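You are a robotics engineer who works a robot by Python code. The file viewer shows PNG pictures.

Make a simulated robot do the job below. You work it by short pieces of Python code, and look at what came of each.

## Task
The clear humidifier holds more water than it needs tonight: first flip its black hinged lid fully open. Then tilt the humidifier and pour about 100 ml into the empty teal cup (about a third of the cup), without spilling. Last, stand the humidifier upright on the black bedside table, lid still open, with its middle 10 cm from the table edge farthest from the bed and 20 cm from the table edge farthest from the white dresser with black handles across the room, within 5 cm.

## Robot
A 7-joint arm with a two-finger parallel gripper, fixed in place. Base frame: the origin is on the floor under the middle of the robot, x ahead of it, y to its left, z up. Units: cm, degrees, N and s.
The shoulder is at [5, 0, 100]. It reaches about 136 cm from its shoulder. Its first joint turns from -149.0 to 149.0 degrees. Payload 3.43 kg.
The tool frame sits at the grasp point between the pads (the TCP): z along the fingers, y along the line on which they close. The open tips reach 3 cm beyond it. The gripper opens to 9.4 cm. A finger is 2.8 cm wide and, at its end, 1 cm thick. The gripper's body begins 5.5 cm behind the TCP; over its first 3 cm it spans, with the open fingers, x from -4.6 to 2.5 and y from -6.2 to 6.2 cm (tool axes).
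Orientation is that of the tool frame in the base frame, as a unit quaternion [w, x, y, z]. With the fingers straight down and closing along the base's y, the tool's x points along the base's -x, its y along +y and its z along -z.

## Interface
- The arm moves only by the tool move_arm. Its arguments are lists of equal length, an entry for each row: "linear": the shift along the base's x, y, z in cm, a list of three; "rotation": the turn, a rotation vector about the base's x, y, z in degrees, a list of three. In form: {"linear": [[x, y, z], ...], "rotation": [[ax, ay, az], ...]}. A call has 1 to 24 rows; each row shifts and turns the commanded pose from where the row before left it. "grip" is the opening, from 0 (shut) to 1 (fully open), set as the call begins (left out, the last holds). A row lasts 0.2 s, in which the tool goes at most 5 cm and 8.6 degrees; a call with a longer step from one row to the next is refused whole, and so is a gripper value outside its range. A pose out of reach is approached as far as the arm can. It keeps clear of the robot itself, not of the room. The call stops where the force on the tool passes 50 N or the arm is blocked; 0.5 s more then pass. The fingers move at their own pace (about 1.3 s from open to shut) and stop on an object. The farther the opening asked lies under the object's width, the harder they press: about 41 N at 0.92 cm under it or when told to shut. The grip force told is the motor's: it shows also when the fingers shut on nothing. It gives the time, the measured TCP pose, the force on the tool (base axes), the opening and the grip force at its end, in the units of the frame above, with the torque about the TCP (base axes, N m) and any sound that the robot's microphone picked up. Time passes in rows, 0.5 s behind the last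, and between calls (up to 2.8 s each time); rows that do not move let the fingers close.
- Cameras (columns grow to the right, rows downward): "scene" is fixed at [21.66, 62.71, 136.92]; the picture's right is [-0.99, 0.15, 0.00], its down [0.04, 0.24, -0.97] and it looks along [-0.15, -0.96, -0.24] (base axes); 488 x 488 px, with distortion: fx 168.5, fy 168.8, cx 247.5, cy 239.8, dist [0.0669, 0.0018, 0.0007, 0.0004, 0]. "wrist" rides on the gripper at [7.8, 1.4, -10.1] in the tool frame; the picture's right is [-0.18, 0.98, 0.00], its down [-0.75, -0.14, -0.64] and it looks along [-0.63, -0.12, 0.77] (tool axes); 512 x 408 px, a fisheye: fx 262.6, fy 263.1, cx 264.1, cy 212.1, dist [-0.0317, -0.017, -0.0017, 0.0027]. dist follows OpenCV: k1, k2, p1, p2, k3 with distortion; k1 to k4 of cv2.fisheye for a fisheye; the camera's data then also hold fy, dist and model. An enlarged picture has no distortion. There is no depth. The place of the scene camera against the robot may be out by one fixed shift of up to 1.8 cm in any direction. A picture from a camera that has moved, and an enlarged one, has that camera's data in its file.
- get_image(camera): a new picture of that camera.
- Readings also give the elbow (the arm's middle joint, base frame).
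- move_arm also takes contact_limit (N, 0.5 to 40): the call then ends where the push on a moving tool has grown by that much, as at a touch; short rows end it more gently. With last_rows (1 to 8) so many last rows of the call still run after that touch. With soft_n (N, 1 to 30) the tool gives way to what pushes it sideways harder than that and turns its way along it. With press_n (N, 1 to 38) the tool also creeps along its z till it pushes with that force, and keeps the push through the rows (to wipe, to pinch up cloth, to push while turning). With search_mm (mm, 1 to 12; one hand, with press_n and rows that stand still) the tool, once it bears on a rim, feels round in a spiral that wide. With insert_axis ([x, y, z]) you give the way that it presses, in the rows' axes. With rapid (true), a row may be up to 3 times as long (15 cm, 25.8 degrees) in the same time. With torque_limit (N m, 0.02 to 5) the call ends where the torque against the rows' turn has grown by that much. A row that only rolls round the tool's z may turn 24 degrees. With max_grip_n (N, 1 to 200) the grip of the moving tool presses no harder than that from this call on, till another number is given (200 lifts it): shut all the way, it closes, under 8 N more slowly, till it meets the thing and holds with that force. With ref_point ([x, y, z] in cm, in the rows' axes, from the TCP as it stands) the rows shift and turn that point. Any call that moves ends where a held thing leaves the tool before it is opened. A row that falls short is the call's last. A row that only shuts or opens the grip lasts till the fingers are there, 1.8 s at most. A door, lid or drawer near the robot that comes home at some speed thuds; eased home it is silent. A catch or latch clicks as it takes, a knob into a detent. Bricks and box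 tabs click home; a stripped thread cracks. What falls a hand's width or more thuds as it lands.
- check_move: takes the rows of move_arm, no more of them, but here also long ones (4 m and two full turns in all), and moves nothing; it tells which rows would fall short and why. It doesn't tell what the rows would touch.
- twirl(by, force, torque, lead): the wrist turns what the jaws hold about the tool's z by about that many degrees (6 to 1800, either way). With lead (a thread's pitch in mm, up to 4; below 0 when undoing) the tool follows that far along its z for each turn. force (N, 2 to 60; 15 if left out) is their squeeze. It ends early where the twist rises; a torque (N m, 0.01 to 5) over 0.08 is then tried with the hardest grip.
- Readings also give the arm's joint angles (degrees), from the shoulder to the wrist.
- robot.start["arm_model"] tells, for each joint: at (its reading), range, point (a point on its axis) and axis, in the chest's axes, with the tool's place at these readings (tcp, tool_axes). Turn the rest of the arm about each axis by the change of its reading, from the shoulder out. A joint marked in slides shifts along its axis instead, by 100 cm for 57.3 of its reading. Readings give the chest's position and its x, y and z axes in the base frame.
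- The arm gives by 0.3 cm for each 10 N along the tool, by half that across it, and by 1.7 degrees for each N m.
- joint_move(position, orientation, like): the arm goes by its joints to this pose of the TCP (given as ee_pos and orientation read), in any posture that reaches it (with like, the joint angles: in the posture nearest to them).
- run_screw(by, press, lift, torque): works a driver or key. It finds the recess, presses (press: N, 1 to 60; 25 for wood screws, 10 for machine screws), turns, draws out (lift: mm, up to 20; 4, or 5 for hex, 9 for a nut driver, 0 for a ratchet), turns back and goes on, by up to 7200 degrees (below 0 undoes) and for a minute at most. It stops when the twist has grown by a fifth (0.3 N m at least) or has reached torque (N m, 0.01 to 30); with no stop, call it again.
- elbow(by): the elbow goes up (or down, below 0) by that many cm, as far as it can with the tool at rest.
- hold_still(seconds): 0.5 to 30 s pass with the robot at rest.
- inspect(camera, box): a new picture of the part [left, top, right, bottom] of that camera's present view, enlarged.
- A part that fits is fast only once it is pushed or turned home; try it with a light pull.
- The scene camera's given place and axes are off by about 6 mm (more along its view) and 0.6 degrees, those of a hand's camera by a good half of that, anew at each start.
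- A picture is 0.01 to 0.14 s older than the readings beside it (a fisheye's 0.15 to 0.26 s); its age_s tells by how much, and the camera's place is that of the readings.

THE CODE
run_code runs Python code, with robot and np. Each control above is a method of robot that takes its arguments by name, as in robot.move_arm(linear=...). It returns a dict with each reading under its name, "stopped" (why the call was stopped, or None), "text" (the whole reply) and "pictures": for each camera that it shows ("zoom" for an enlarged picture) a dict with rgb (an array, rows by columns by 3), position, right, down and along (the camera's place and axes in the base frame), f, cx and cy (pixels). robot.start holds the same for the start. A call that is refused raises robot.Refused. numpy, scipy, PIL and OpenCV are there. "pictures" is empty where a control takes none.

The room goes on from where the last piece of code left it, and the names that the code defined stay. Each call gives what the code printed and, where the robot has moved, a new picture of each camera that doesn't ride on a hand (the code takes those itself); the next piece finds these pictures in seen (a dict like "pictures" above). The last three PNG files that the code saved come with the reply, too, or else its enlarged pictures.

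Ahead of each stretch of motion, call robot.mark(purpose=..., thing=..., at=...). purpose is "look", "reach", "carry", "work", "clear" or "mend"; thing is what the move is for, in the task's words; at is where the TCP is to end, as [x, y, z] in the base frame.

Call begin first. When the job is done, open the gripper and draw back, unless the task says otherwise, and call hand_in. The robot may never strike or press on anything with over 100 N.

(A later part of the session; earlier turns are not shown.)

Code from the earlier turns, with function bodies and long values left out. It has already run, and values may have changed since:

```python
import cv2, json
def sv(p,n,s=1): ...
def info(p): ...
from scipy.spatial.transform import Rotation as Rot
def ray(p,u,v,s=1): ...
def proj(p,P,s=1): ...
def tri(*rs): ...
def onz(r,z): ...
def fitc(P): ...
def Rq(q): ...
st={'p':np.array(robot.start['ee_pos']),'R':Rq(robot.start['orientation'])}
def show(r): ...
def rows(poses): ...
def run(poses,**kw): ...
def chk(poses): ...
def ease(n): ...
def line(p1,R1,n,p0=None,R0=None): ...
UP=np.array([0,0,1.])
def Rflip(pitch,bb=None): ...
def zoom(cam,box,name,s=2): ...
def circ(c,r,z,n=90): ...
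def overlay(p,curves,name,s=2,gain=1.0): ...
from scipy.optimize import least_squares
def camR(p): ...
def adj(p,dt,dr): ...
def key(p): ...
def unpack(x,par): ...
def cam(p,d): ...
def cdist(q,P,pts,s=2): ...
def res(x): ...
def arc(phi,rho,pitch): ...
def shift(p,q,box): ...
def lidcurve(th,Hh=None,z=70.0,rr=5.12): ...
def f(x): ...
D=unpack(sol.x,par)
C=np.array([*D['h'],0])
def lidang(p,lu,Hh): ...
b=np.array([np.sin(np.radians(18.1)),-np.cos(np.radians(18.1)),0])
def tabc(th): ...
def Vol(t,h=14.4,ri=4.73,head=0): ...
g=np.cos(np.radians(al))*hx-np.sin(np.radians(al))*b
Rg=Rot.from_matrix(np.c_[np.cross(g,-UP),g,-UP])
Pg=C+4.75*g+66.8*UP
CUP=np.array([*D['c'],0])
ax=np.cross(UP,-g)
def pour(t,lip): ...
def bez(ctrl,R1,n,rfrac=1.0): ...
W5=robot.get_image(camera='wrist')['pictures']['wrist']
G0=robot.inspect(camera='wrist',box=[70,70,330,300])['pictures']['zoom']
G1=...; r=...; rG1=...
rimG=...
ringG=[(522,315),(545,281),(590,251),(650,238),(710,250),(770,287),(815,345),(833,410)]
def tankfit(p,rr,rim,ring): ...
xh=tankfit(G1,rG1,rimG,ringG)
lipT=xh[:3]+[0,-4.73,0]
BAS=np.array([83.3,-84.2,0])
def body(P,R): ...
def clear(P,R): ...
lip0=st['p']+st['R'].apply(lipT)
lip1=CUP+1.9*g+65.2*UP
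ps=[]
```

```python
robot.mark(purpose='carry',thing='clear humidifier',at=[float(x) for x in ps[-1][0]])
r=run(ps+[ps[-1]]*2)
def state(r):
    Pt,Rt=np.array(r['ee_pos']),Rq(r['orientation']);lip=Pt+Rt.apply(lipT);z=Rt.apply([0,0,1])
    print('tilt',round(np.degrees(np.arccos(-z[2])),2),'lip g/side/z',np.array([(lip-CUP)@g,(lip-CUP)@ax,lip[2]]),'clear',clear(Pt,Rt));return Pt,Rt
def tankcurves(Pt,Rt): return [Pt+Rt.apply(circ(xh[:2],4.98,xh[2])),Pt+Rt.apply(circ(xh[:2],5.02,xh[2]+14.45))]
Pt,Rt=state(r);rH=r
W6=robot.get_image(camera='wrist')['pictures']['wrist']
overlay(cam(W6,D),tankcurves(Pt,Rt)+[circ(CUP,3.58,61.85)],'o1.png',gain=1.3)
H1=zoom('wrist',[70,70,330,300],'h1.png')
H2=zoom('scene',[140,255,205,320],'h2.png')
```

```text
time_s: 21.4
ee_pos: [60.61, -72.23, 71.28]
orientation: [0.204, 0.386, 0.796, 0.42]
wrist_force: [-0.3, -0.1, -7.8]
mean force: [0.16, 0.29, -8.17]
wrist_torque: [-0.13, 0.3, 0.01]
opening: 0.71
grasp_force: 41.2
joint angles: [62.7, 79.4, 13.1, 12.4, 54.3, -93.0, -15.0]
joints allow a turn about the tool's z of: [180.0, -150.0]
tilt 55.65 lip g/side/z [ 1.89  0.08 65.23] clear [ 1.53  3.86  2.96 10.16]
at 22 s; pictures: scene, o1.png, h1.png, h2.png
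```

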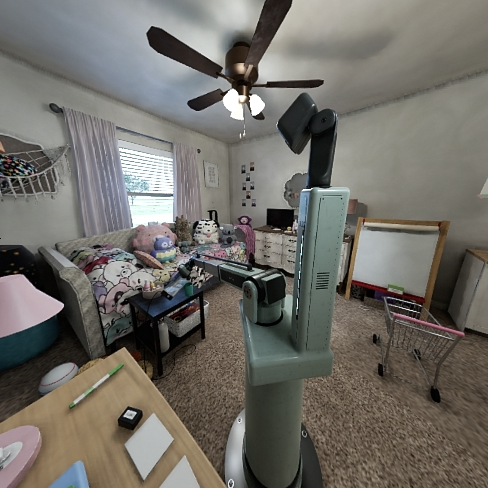

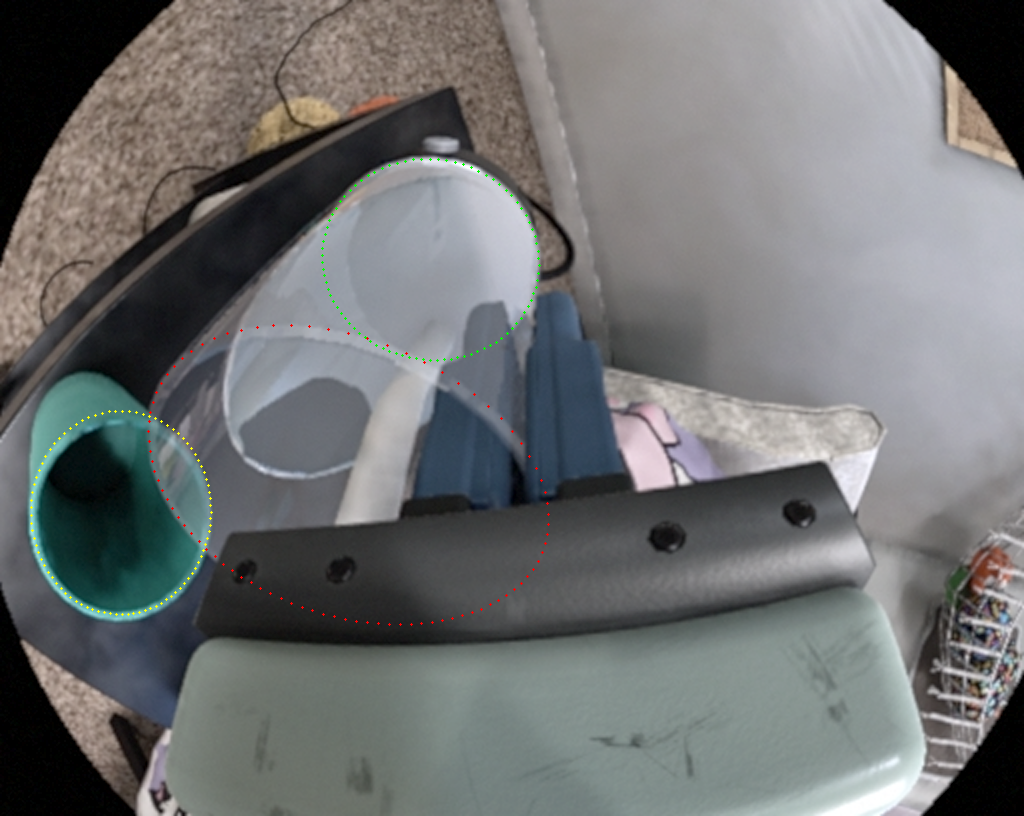

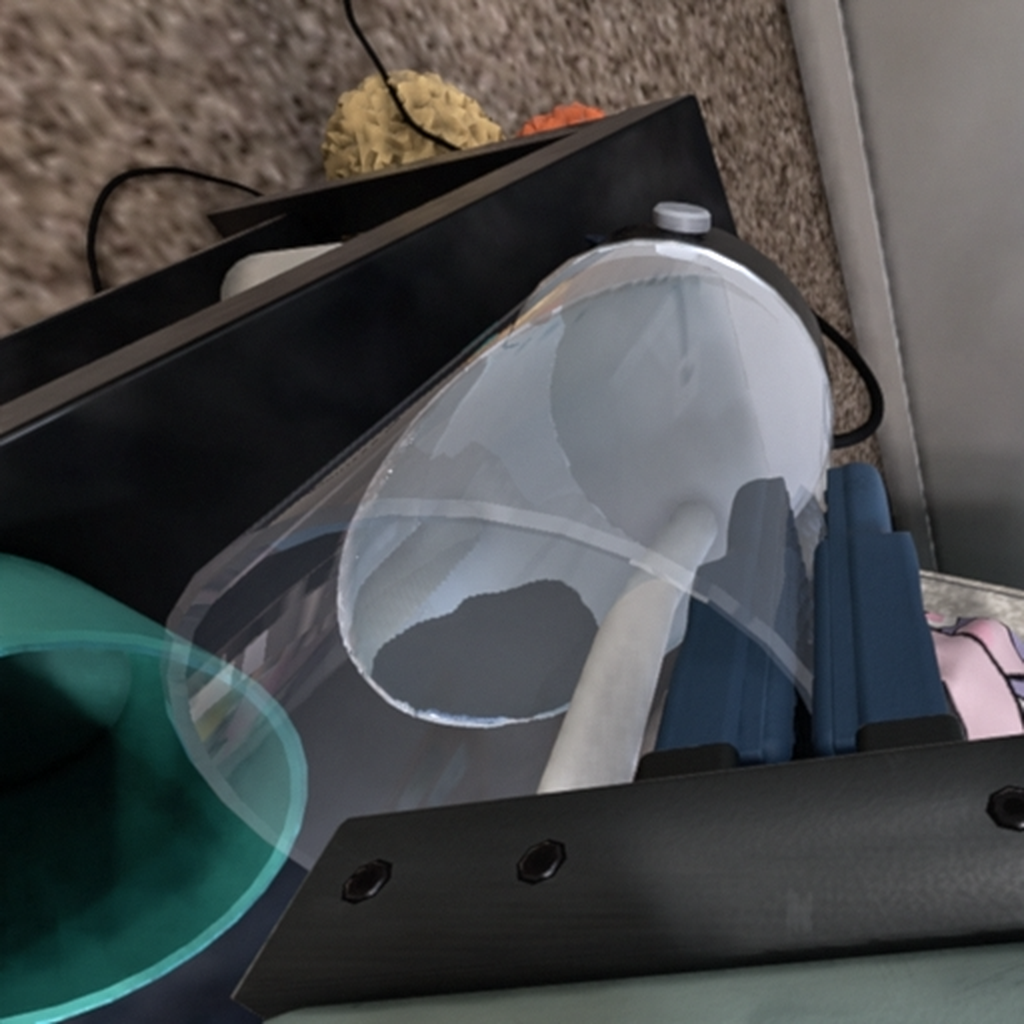

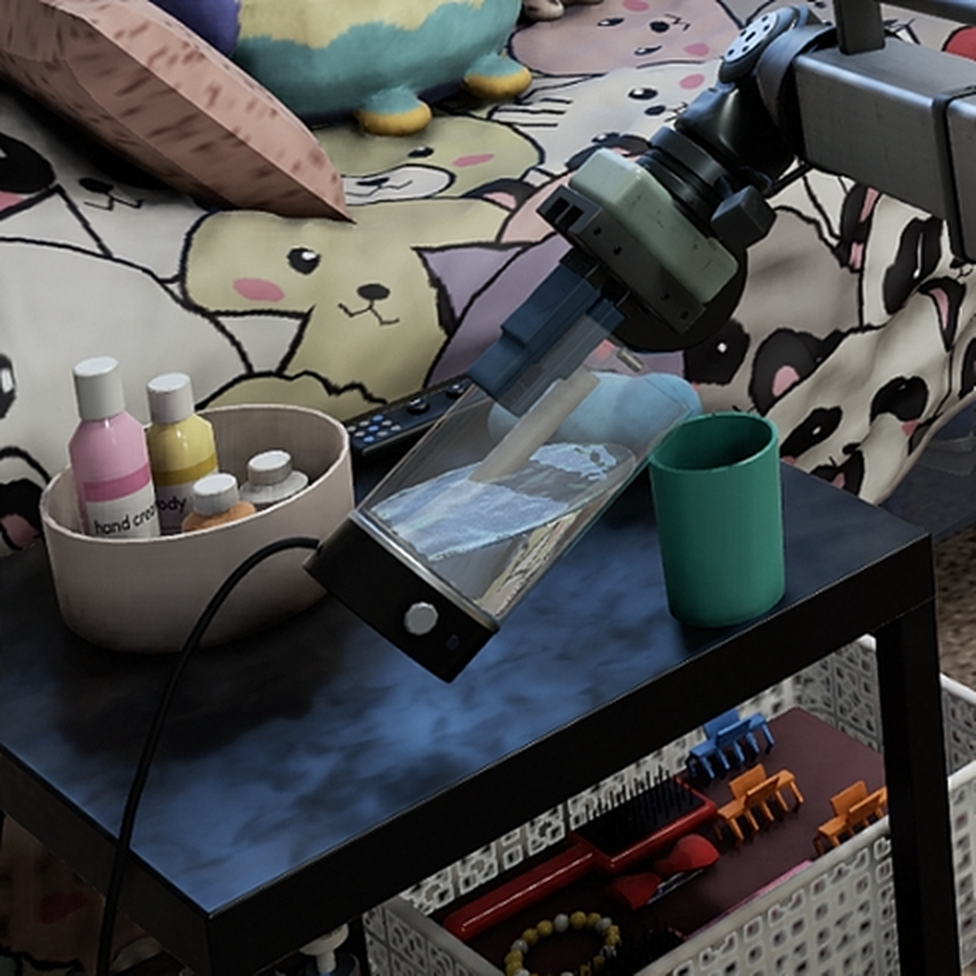

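```python
H3=zoom('wrist',[10,185,135,315],'h3.png');print(info(H3))
watH=[(337,590),(345,645),(380,695),(430,720),(490,727),(560,713),(352,520),(385,462),(440,392),(500,338)]
q=cam(H1,D)
def watcurve(zw,Pt,Rt,ri=4.72):
    X=Pt+Rt.apply(circ(xh[:2],ri,xh[2],180));z=Rt.apply([0,0,1.]);return X+np.outer((zw-X[:,2])/z[2],z)
s_=least_squares(lambda x:cdist(q,watcurve(x[0],Pt,Rt),watH),[63.]);print(s_.x,s_.fun)
lipz=(Pt+Rt.apply(lipT))[2]
for h in (14.6,14.45,14.2,14.0,13.8): print(h,Vol(55.65,h,head=s_.x[0]-lipz),np.pi*4.73**2*(h-(69.85-60.12)))
overlay(cam(H3,D),[circ(CUP,3.58,61.85),circ(CUP,3.33,61.85),circ(CUP,2.93,52.3),circ(CUP,3.17,51.86)],'o1.png',gain=2.2)
```

```text
{'position': array([ 49.86, -70.85,  78.16]), 'right': array([0.55, 0.2 , 0.81]), 'down': array([-0.01, -0.97,  0.25]), 'along': array([ 0.84, -0.14, -0.53]), 'f': 382.8, 'cx': 719.8, 'cy': 143.7, 'age_s': 0.178}
[63.36] [ 1.    3.07  3.27  0.47 -4.47 -7.26 -0.9   1.48  0.15 -2.16]
14.6 315.16565274300723 342.2954414211608
14.45 306.029340205064 331.7524606792359
14.2 291.0592810566798 314.18082610936113
14.0 279.3227461249858 300.1235184534614
13.8 267.8019655354286 286.0662107975616
at 22 s; pictures: h3.png, o1.png
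```

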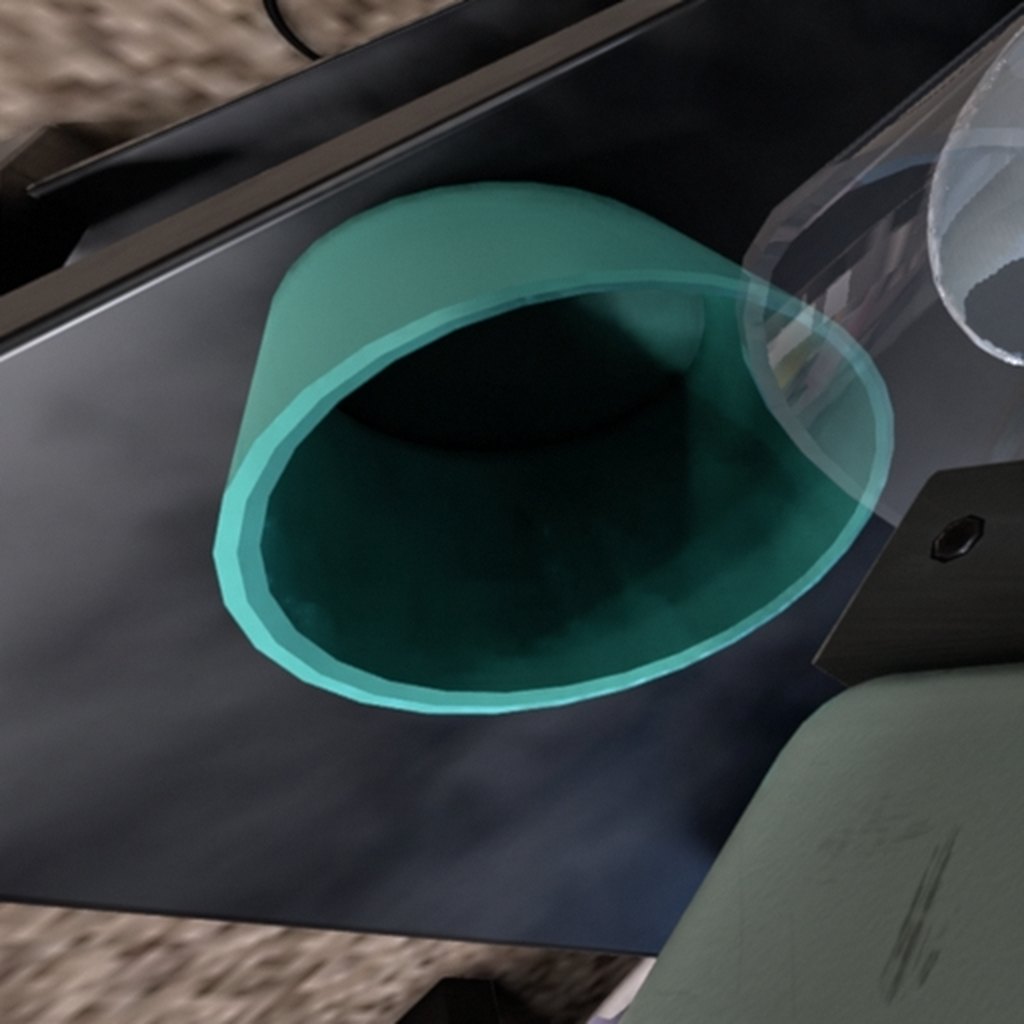

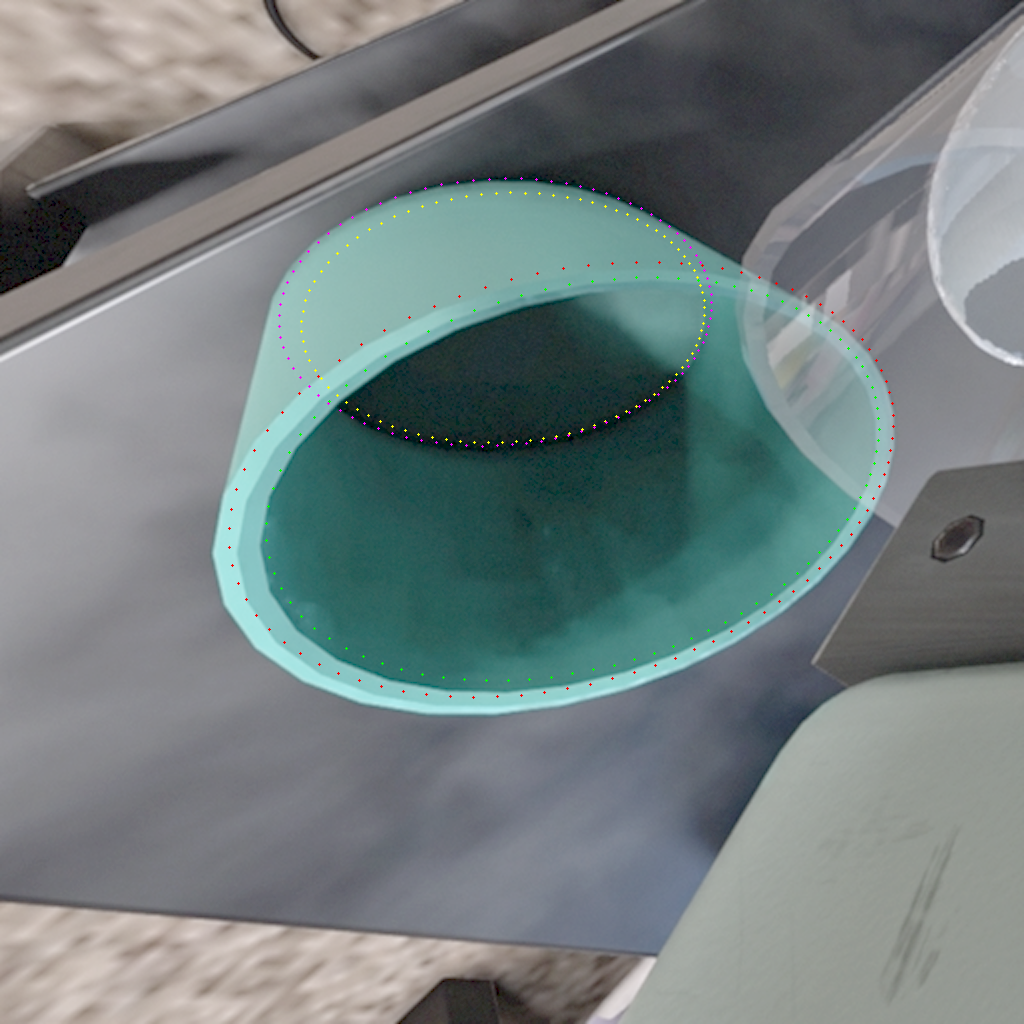

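```python
def lipat(t): return CUP+np.interp(t,[56,63,75],[1.9,1.2,1.2])*g+np.interp(t,[56,62,65,68,72,76],[65.2,64.5,64.15,63.95,63.75,63.6])*UP
ts=[56.8,58.2,59.8,61.3,62.6,63.7,64.6,65.3,65.9,66.4,66.9,67.35,67.8,68.2,68.6,69.0,69.4,69.8,70.2,70.6,70.9,71.1]
ps=[pour(t,lipat(t)) for t in ts]
robot.mark(purpose='work',thing='pour water from the humidifier into the teal cup',at=[float(x) for x in ps[-1][0]])
r=run(ps);Pt,Rt=state(r)
I1=zoom('wrist',[10,185,135,315],'i1.png')
r=robot.hold_still(seconds=1.5);show(r);Pt,Rt=state(r)
I2=zoom('wrist',[10,185,135,315],'i2.png')
I3=zoom('scene',[150,265,205,320],'i3.png')
```

```text
time_s: 26.7
ee_pos: [58.59, -73.78, 71.46]
orientation: [0.253, 0.356, 0.733, 0.521]
wrist_force: [0.1, 0.4, -7.9]
wrist_torque: [-0.19, 0.39, 0.02]
opening: 0.71
grasp_force: 41.0
joint angles: [65.6, 76.9, 13.6, 12.9, 67.8, -98.4, -17.1]
joints allow a turn about the tool's z of: [190.0, -150.0]
tilt 70.81 lip g/side/z [ 1.2   0.04 63.59] clear [ 0.55  1.65  5.51 10.18]
time_s: 28.8
ee_pos: [58.61, -73.79, 71.46]
orientation: [0.253, 0.356, 0.733, 0.521]
wrist_force: [-0.5, -0.8, -8.9]
mean force: [0.28, 0.15, -7.8]
wrist_torque: [-0.25, 0.4, 0.0]
opening: 0.71
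grasp_force: 40.8
joint angles: [65.6, 76.9, 13.6, 12.9, 67.8, -98.4, -17.1]
tilt 70.81 lip g/side/z [ 1.21  0.06 63.59] clear [ 0.55  1.65  5.51 10.16]
at 29 s; pictures: scene, i1.png, i2.png, i3.png
```

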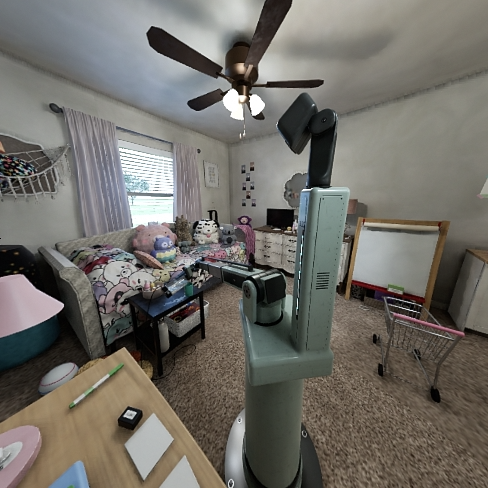

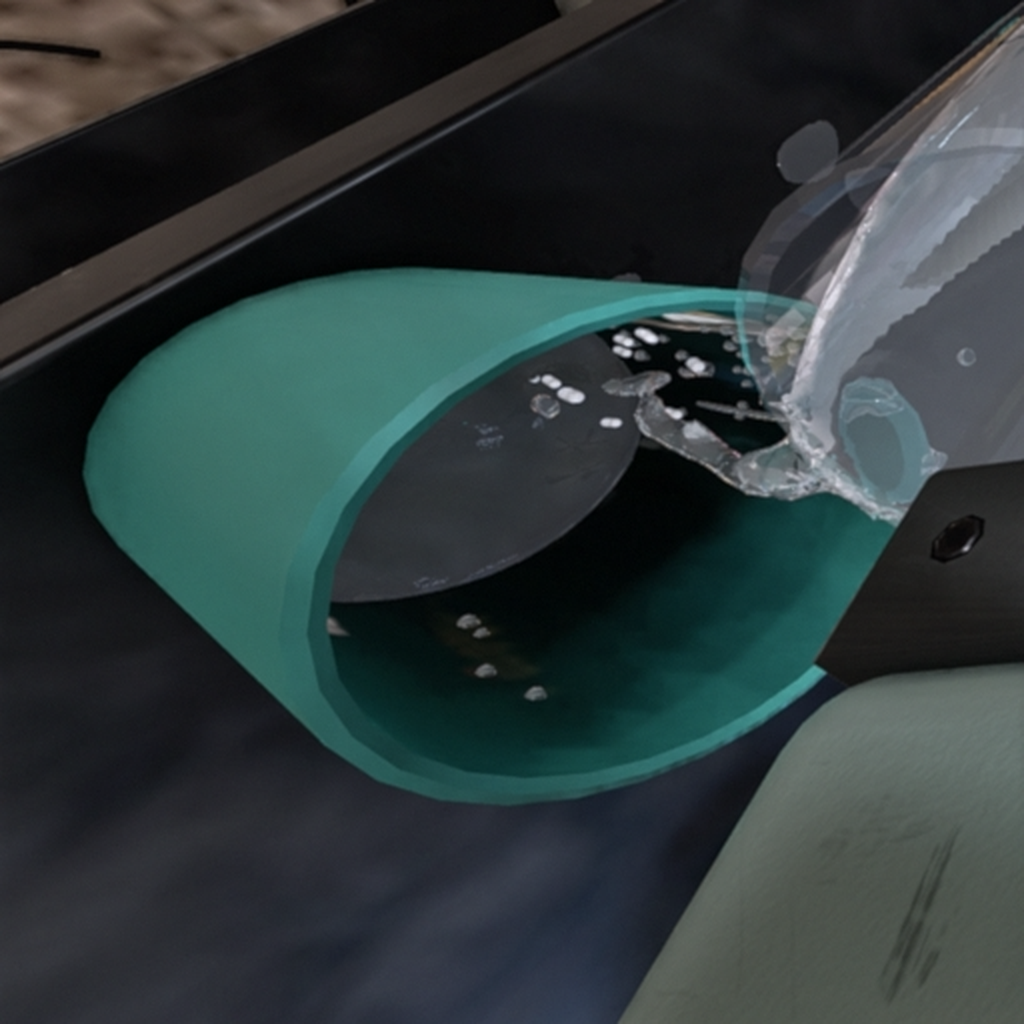

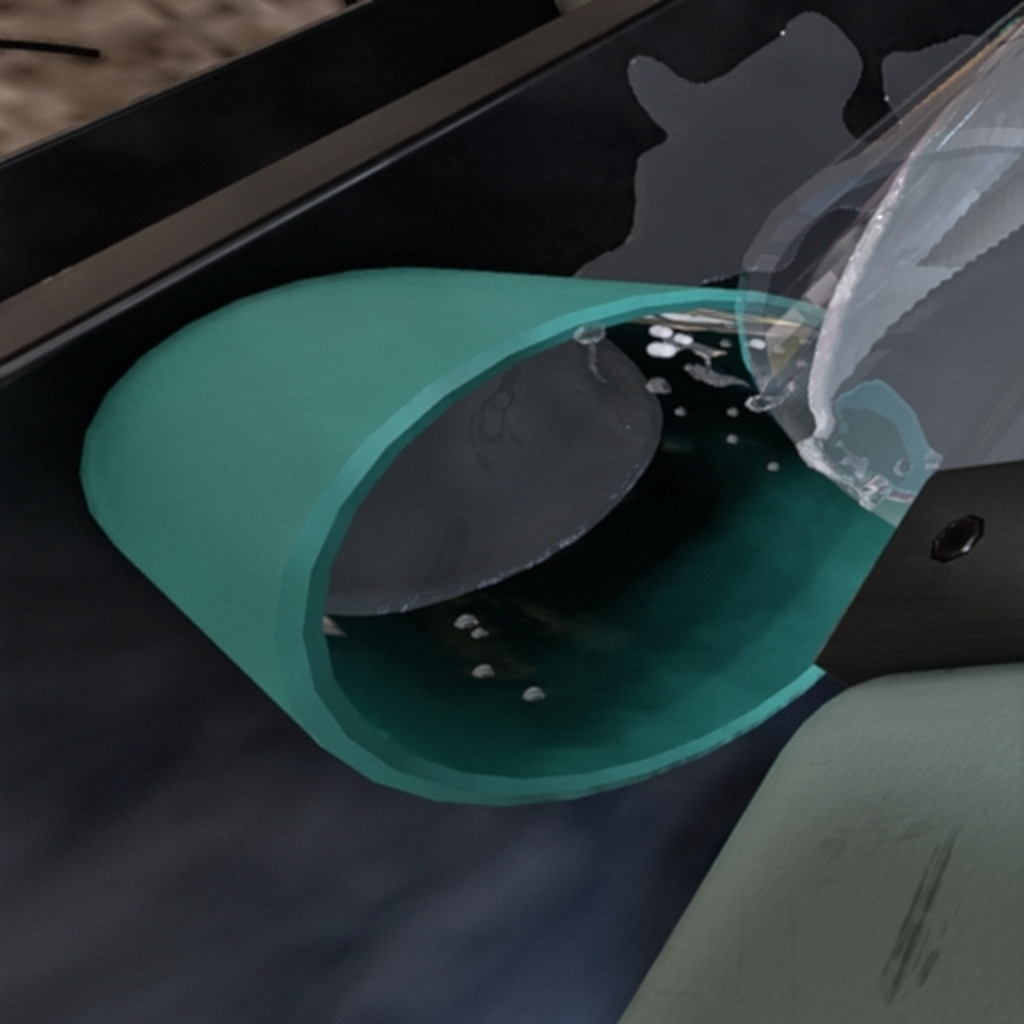

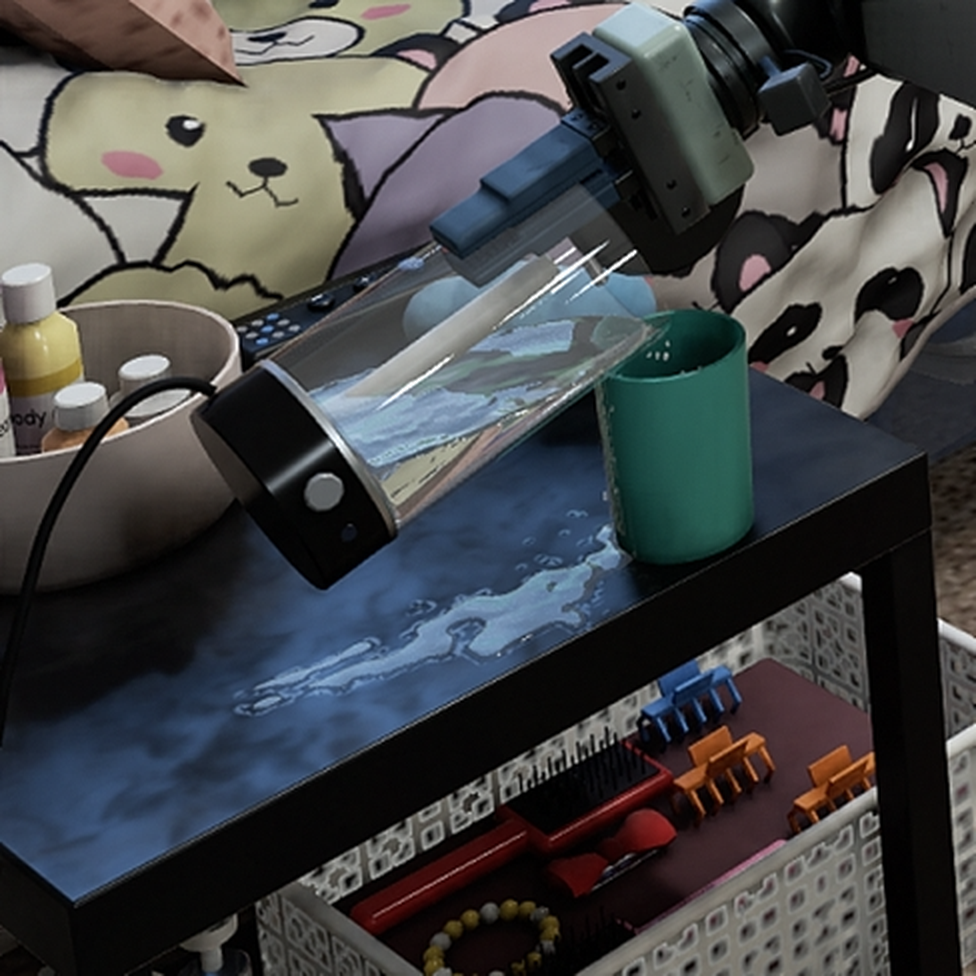

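```python
rI2=r
ps=[pour(t,lipat(t)) for t in (65.5,62,60.5,60)]
robot.mark(purpose='mend',thing='stop the dribble from the humidifier',at=[float(x) for x in ps[-1][0]])
r=run(ps);Pt,Rt=state(r);rJ=r
J1=zoom('wrist',[10,185,135,315],'j1.png')
J2=zoom('wrist',[70,70,330,300],'j2.png')
J3=zoom('scene',[150,265,205,320],'j3.png')
```

```text
time_s: 30.7
ee_pos: [59.87, -72.76, 71.3]
orientation: [0.217, 0.38, 0.779, 0.449]
wrist_force: [0.4, 0.4, -7.4]
wrist_torque: [-0.18, 0.31, 0.02]
opening: 0.71
grasp_force: 40.8
joint angles: [63.7, 78.6, 13.2, 12.6, 58.1, -94.3, -15.6]
joints allow a turn about the tool's z of: [180.0, -150.0]
tilt 59.83 lip g/side/z [ 1.44 -0.01 64.7 ] clear [ 1.08  3.2   3.52 10.21]
at 32 s; pictures: scene, j1.png, j2.png, j3.png
```

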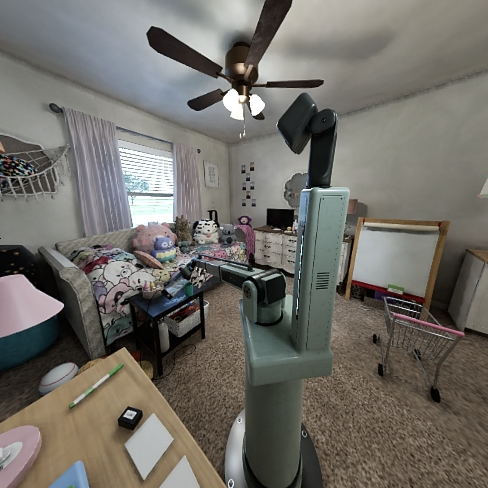

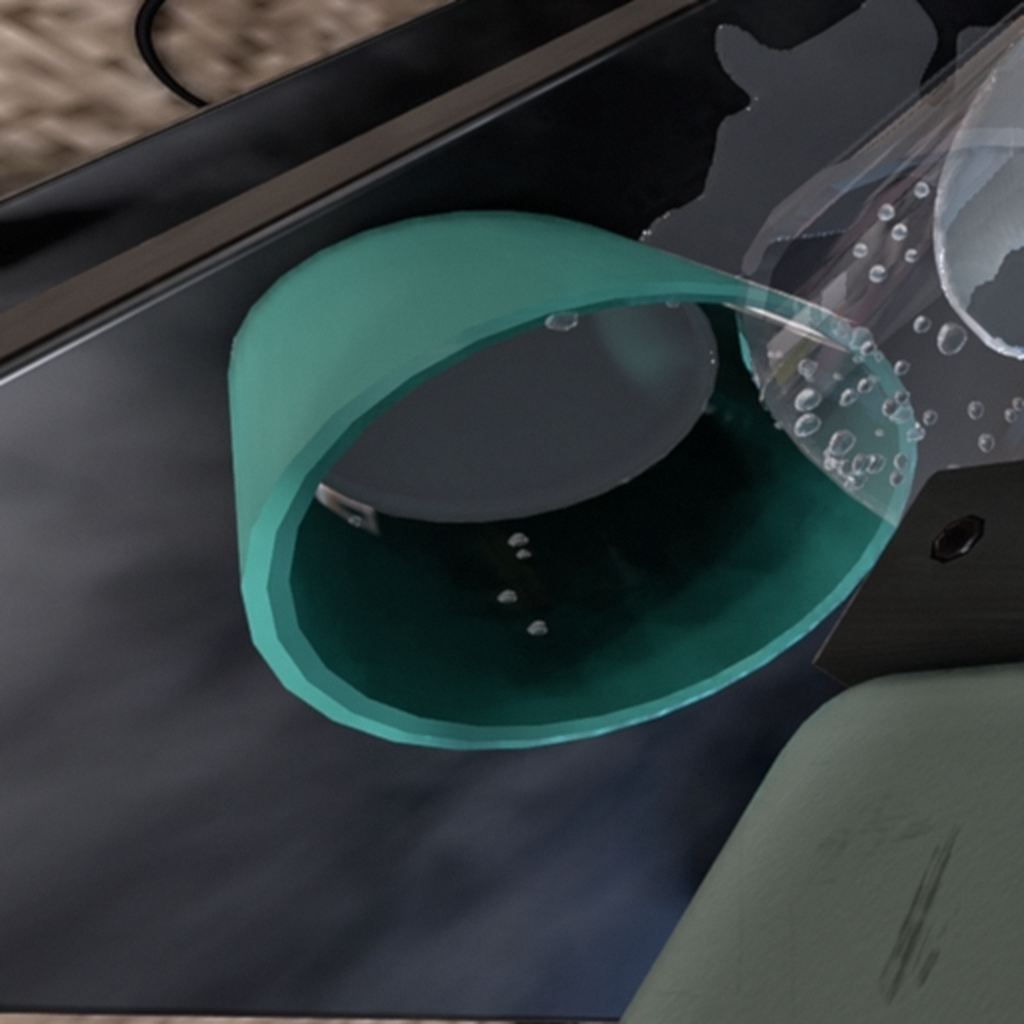

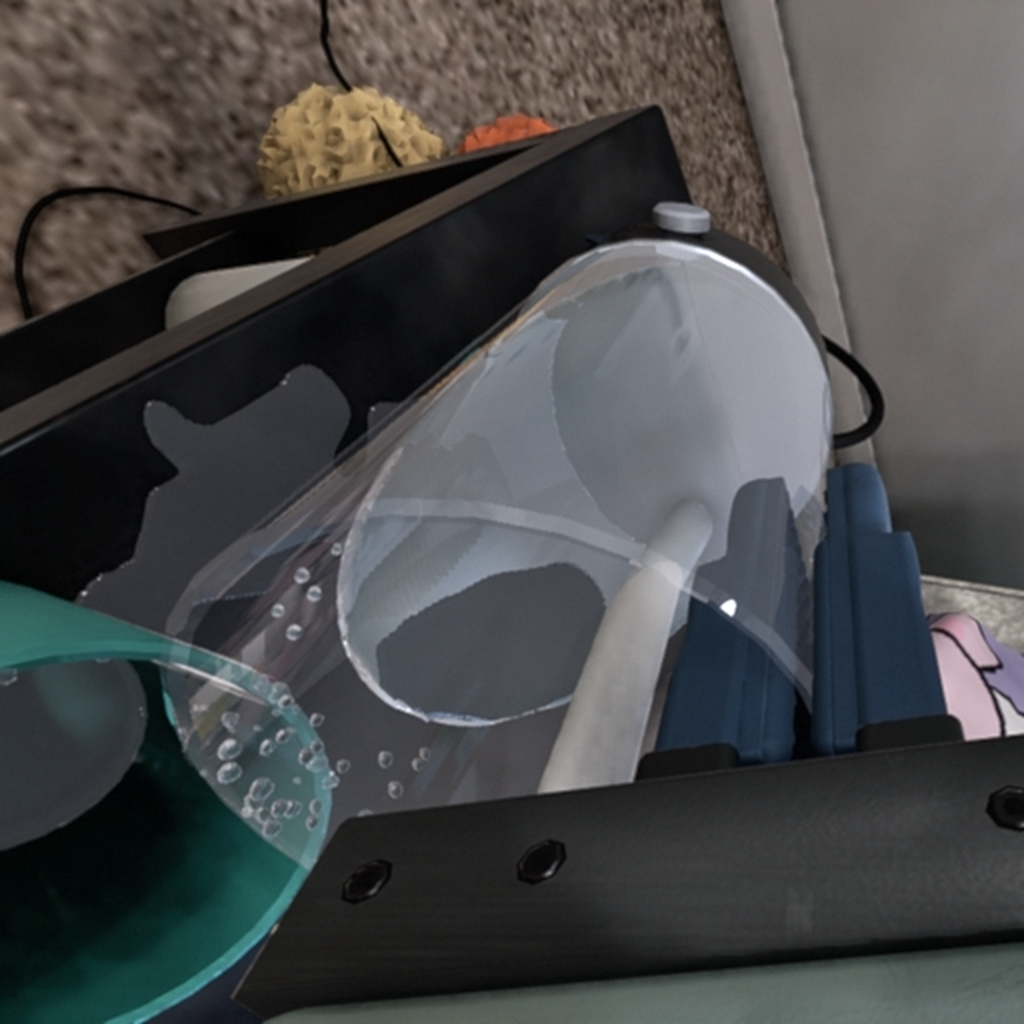

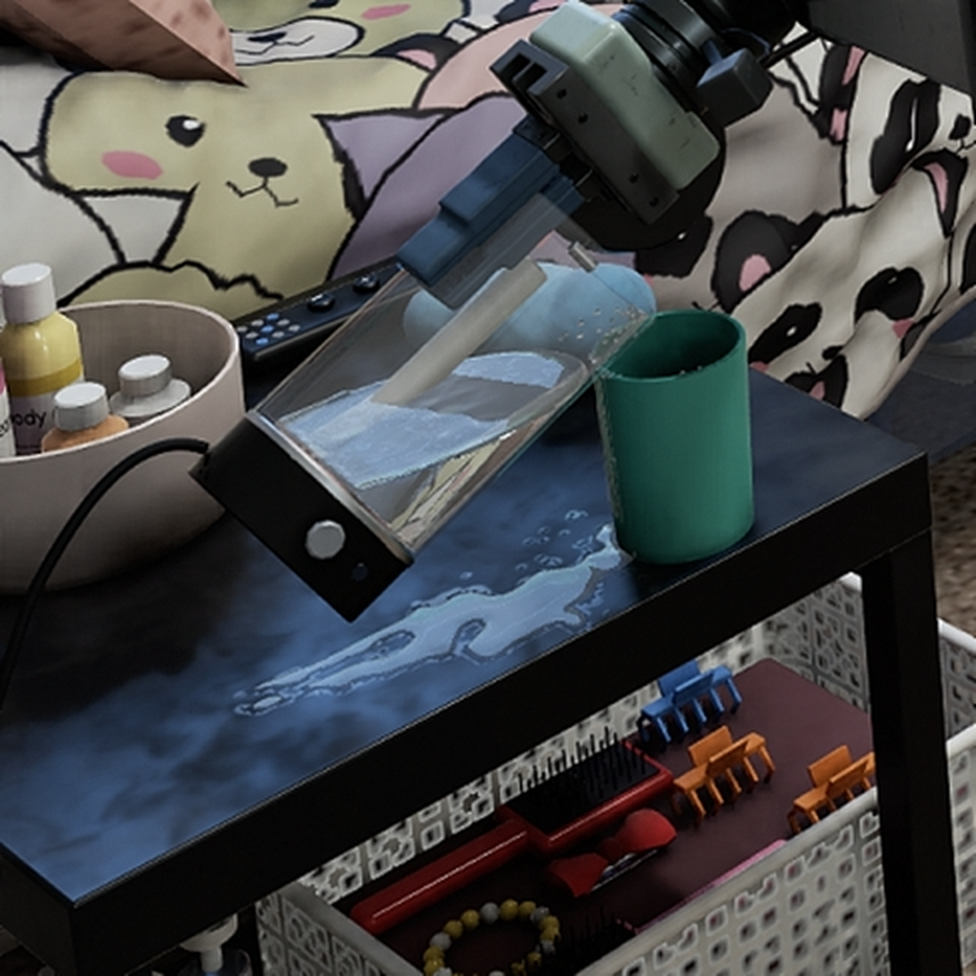

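```python
rimH=[(213,552),(226,490),(275,415),(390,335),(520,285),(650,268),(760,283),(850,335),(893,415),(880,500),(800,600),(690,667),(560,706),(440,713),(330,692),(250,645)]
floH=[(345,410),(420,442),(500,451),(580,437),(650,405),(695,360),(705,320)]
botH=[(272,300),(310,245),(385,200),(470,182),(560,187),(630,208)]
rimJ=[(241,585),(253,520),(310,445),(420,352),(540,301),(670,281),(790,298),(870,350),(916,450),(895,540),(800,642),(690,708),(570,742),(470,750),(370,738),(285,690),(252,640)]
watJ=[(400,513),(460,522),(540,514),(620,486),(680,443),(712,395),(716,350),(700,315)]
botJ=[(231,345),(265,295),(340,245),(420,217),(500,210),(580,219)]
rimI=[(277,625),(290,545),(350,448),(450,370),(570,311),(700,287),(800,298),(820,692),(700,757),(580,797),(500,805),(380,781),(310,725)]
watI1=[(340,603),(420,594),(500,570),(570,530),(620,480),(640,430),(625,372),(600,342)]
watI2=[(340,616),(420,607),(500,582),(570,543),(630,490),(661,430),(648,378),(612,342)]
def rin(z,zf,zc,rf,rt): return rf+(rt-rf)*(z-zf)/(zc-zf)
def f(x):
    zc,rc,zf,rf,zJ,z1,z2=x[:7];cH,cJ,cI=x[7:9],x[9:11],x[11:13];zt=51.86
    rf=3.17-0.27+0.02;R_=lambda z:rin(z,zf,zc,rf,rc-0.27)
    return np.r_[cdist(cam(H3,D),circ(cH,rc,zc),rimH),cdist(cam(H3,D),circ(cH,rf,zf),floH),cdist(cam(H3,D),circ(cH,3.17,x[3]),botH),
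      cdist(cam(J1,D),circ(cJ,rc,zc),rimJ),cdist(cam(J1,D),circ(cJ,R_(zJ),zJ),watJ),cdist(cam(J1,D),circ(cJ,3.17,x[3]),botJ),
      cdist(cam(I2,D),circ(cI,rc,zc),rimI),cdist(cam(I2,D),circ(cI,R_(z1),z1),watI1),cdist(cam(I2,D),circ(cI,R_(z2),z2),watI2)]
s_=least_squares(f,[61.9,3.58,52.3,51.86,54,54,54]+list(CUP[:2])*3);xc=s_.x;print(xc,np.std(s_.fun))
def cupvol(z):
    r0=2.92;r1=rin(z,xc[2],xc[0],r0,xc[1]-0.27);return np.pi*(z-xc[2])*(r0*r0+r0*r1+r1*r1)/3
print('cup full',cupvol(xc[0]),'I1',cupvol(xc[5]),'I2',cupvol(xc[6]),'now',cupvol(xc[4]))
watJ2=[(338,590),(345,645),(380,697),(430,720),(490,724),(560,705),(355,515),(388,460),(440,398)]
s_=least_squares(lambda x:cdist(cam(J2,D),watcurve(x[0],Pt,Rt),watJ2),[63.]);print(s_.x,s_.fun)
lipz2=(Pt+Rt.apply(lipT))[2]
for h in (14.45,14.2): print(h,Vol(55.65,h,head=63.36-lipz),Vol(59.83,h,head=s_.x[0]-lipz2),Vol(70.81,h))
pud=[(240,710),(275,680),(380,632),(440,605),(480,592),(505,597),(535,573),(585,560),(605,530),(622,560),(590,585),(560,615),(505,650),(470,655),(455,640),(400,660),(340,685)]
X=np.array([onz(ray(cam(J3,D),*p,2),51.9) for p in pud]);print('area',cv2.contourArea(X[:,:2].astype('float32')),(X-CUP)@g)
```

```text
[ 62.06   3.61  52.61  51.53  54.08  53.19  53.82  53.05 -78.46  52.96
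 -78.51  52.92 -78.5 ] 3.013501113692735
cup full 291.0076604068052 I1 15.59317651778215 I2 33.02733856901257 now 40.08919166852407
[63.01] [-3.45  1.46  4.56  3.05 -1.85 -3.85 -7.71 -4.71 -1.49]
14.45 306.4783499133898 249.01486352271726 234.1922755578299
14.2 291.49944081517776 236.415205814311 224.80142308565462
area 54.304236600903096 [21.17 19.17 14.26 11.36  9.57  8.94  7.01  4.82  2.88  3.58  5.68  7.84
 10.91 12.2  12.14 14.59 17.3 ]
at 32 s; pictures: none, as the robot has not moved
```

```python
PI,RI=np.array(rI2['ee_pos']),Rq(rI2['orientation']);lipI=PI+RI.apply(lipT)
for n,p,pts in (('I1',I1,[(995,45),(925,125),(862,225),(815,320),(797,375)]),('I2',I2,[(1000,52),(925,135),(862,240),(822,330),(812,385)])):
    s_=least_squares(lambda x:cdist(cam(p,D),watcurve(x[0],PI,RI),pts),[64.]);print(n,'head',s_.x-lipI[2],s_.fun,Vol(70.81,14.3,head=s_.x[0]-lipI[2]))
tt=np.linspace(0,0.14,40)[:,None]
overlay(cam(I1,D),[lipI-v*g*tt-490*tt**2*UP for v in (0,15,30,-15)],'o1.png',gain=1.6)
from scipy.interpolate import RegularGridInterpolator as RGI
TG=np.arange(54,90,1.);HG=np.linspace(-3,2.5,45);VG=np.linspace(120,360,49)
TAB=np.array([np.interp(VG,[Vol(t,14.3,head=h_) for h_ in HG],HG) for t in TG]);HEAD=RGI((TG,VG),TAB,bounds_error=False,fill_value=None)
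def simul(tk,ak,V0,k,H0,n=2,T=None,lag=0.27):
    t=np.arange(tk[0],(T or tk[-1]+1),0.01);a=np.mean([np.interp(t-lag+o,tk,ak) for o in np.linspace(-.1,.1,7)],0)-0.29;V=V0;out=[];Q=[]
    for ai in a:
        q=k*max(0,HEAD([ai,V])[0]-H0)**n;V-=q*.01;out.append(V0-V);Q.append(q)
    return t,np.array(out),np.array(Q)
tk=list(21.9+0.2*np.arange(23))+list(29.5+0.2*np.arange(5));ak=[56]+ts+[71.1,65.5,62,60.5,60]
for V0,k,H0 in [(298,65,0),(310,65,0),(320,40,0),(330,25,0),(310,40,0),(298,100,0)]:
    t,o,Q=simul(tk,ak,V0,k,H0);print(V0,k,H0,np.interp([26.65,28.75,31],t,o),np.interp([26.65,28.75],t,Q),Q.max())
```

```text
I1 head [0.45] [-16.93 -15.06  -5.92   0.8    5.81] 281.59967262755254
I2 head [0.23] [ -8.31 -11.09  -4.44  -1.06   5.56] 255.47220313445501
298 65 0 [14.54 33.67 38.78] [13.8   6.01] 14.190028921814413
310 65 0 [20.78 43.24 49.01] [16.73  6.83] 17.421978076822885
320 40 0 [18.7  40.45 46.94] [14.57  7.36] 14.916806278265273
330 25 0 [16.31 36.3  43.08] [12.29  7.37] 12.444699558673074
310 40 0 [14.3  33.33 39.16] [12.49  6.57] 12.703993032329635
298 100 0 [19.95 41.15 45.93] [17.39  5.86] 18.414724638620385
at 32 s; pictures: o1.png
```

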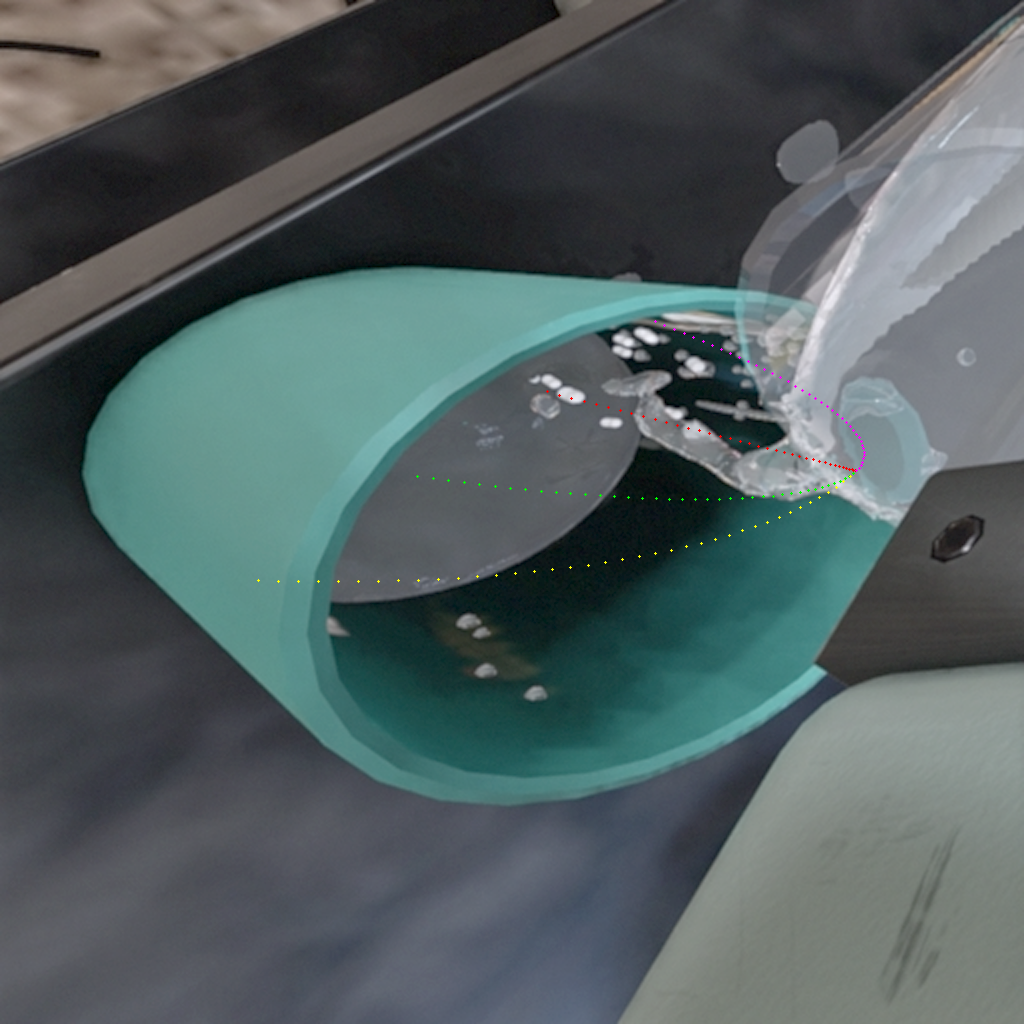

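```python
ens=[]
for n in (1.5,2,2.5):
    for obs in ([18,42,50],[19,45,54],[20,42,48],[17,38,45]):
        def f(x):
            t,o,Q=simul(tk,ak,x[0],np.exp(x[1]),0,n);return np.r_[(np.interp([26.65,28.75,31],t,o)-obs)/2,(x[1]-np.log(70))/0.4]
        s_=least_squares(f,[310,np.log(65)],diff_step=1e-3,max_nfev=12);t,o,Q=simul(tk,ak,s_.x[0],np.exp(s_.x[1]),0,n)
        ens.append((s_.x[0]-o[-1],np.exp(s_.x[1]),n));print(n,obs,s_.x[0].round(),np.array(ens[-1]),s_.fun)
ens+=[(252,100,2),(261,65,2)]
def trial(a):
    tk2=0.2*np.arange(len(a)+1);R_=[]
    for V,k,n in ens:
        t,o,Q=simul(tk2,[60]+a,V,k,0,n);R_.append((o[-1],Q.max(),(Q*(Q<16)).sum()*.01))
    R_=np.array(R_);print(a,'\n vol',R_[:,0].round(),'Qmax',R_[:,1].mean().round(),'low',R_[:,2].mean().round(1))
trial([63,68.5,75.5,77.3,78,78.6,79.1,79.5,71.5,64,60,59])
trial([63,68.5,76,77.8,78.6,79.3,79.8,71.5,64,60,59])
trial([63,68.5,75.5,77.0,77.7,78.3,78.8,79.3,79.7,71.5,64,60,59])
```

```text
1.5 [18, 42, 50] 301.0 [252.5   54.65   1.5 ] [ 0.98  0.22 -0.82 -0.62]
1.5 [19, 45, 54] 307.0 [255.34  50.05   1.5 ] [ 1.44  0.21 -1.1  -0.84]
1.5 [20, 42, 48] 296.0 [247.95  66.79   1.5 ] [ 0.05  0.15 -0.18 -0.12]
1.5 [17, 38, 45] 293.0 [249.08  61.59   1.5 ] [ 0.3   0.34 -0.5  -0.32]
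2 [18, 42, 50] 312.0 [263.69  57.62   2.  ] [ 1.04  0.19 -0.83 -0.49]
2 [19, 45, 54] 318.0 [266.49  52.72   2.  ] [ 1.52  0.18 -1.14 -0.71]
2 [20, 42, 48] 307.0 [259.67  68.42   2.  ] [ 0.05  0.09 -0.11 -0.06]
2 [17, 38, 45] 305.0 [260.49  64.15   2.  ] [ 0.32  0.29 -0.47 -0.22]
2.5 [18, 42, 50] 321.0 [273.04  58.57   2.5 ] [ 1.11  0.18 -0.88 -0.45]
2.5 [19, 45, 54] 327.0 [275.69  53.59   2.5 ] [ 1.61  0.18 -1.22 -0.67]
2.5 [20, 42, 48] 317.0 [269.49  68.36   2.5 ] [ 0.1   0.07 -0.13 -0.06]
2.5 [17, 38, 45] 314.0 [270.04  64.9    2.5 ] [ 0.37  0.27 -0.49 -0.19]
[63, 68.5, 75.5, 77.3, 78, 78.6, 79.1, 79.5, 71.5, 64, 60, 59] 
 vol [57. 56. 63. 60. 65. 64. 69. 67. 73. 71. 76. 74. 78. 68.] Qmax 70.0 low 1.1
[63, 68.5, 76, 77.8, 78.6, 79.3, 79.8, 71.5, 64, 60, 59] 
 vol [52. 50. 57. 55. 61. 59. 64. 63. 69. 67. 72. 70. 73. 63.] Qmax 78.0 low 1.0
[63, 68.5, 75.5, 77.0, 77.7, 78.3, 78.8, 79.3, 79.7, 71.5, 64, 60, 59] 
 vol [65. 63. 70. 67. 73. 71. 76. 74. 80. 79. 83. 81. 85. 75.] Qmax 66.0 low 1.1
at 32 s; pictures: none, as the robot has not moved
```

```python
CUP=np.array([52.97,-78.49,0])
def lipat2(t): return CUP+0.7*g+(62.06+0.27+0.2+0.65+2.95*np.tan(np.radians(90-t)))*UP
a=[63,68.5,75.0,76.7,77.4,78,78.5,78.9,71,64,60,59];trial(a)
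ps=[pour(t,lipat2(t)) for t in a]
cl=np.array([clear(*p) for p in ps]);print(cl.min(0))
assert cl[:,:2].min()>0.85
robot.mark(purpose='work',thing='pour water from the humidifier into the teal cup',at=[float(x) for x in ps[-1][0]])
r=run(ps);Pt,Rt=state(r);rK=r
K3=zoom('scene',[150,265,205,320],'k3.png')
K2=zoom('wrist',[70,70,330,300],'k2.png')
K1=zoom('wrist',[10,185,135,315],'k1.png')
```

```text
[63, 68.5, 75.0, 76.7, 77.4, 78, 78.5, 78.9, 71, 64, 60, 59] 
 vol [52. 50. 57. 54. 59. 57. 62. 61. 65. 64. 68. 66. 70. 61.] Qmax 62.0 low 1.2
[ 0.86  1.52  3.55 10.19]
time_s: 34.7
ee_pos: [59.11, -73.36, 71.51]
orientation: [0.215, 0.38, 0.783, 0.443]
wrist_force: [-0.4, -0.2, -6.6]
wrist_torque: [-0.15, 0.24, 0.03]
opening: 0.7
grasp_force: 41.0
joint angles: [64.1, 78.9, 13.2, 12.6, 57.2, -94.7, -15.9]
joints allow a turn about the tool's z of: [180.0, -150.0]
tilt 59.0 lip g/side/z [ 0.58  0.02 65.02] clear [ 0.86  3.69  3.62 10.27]
at 36 s; pictures: scene, k3.png, k2.png, k1.png
```

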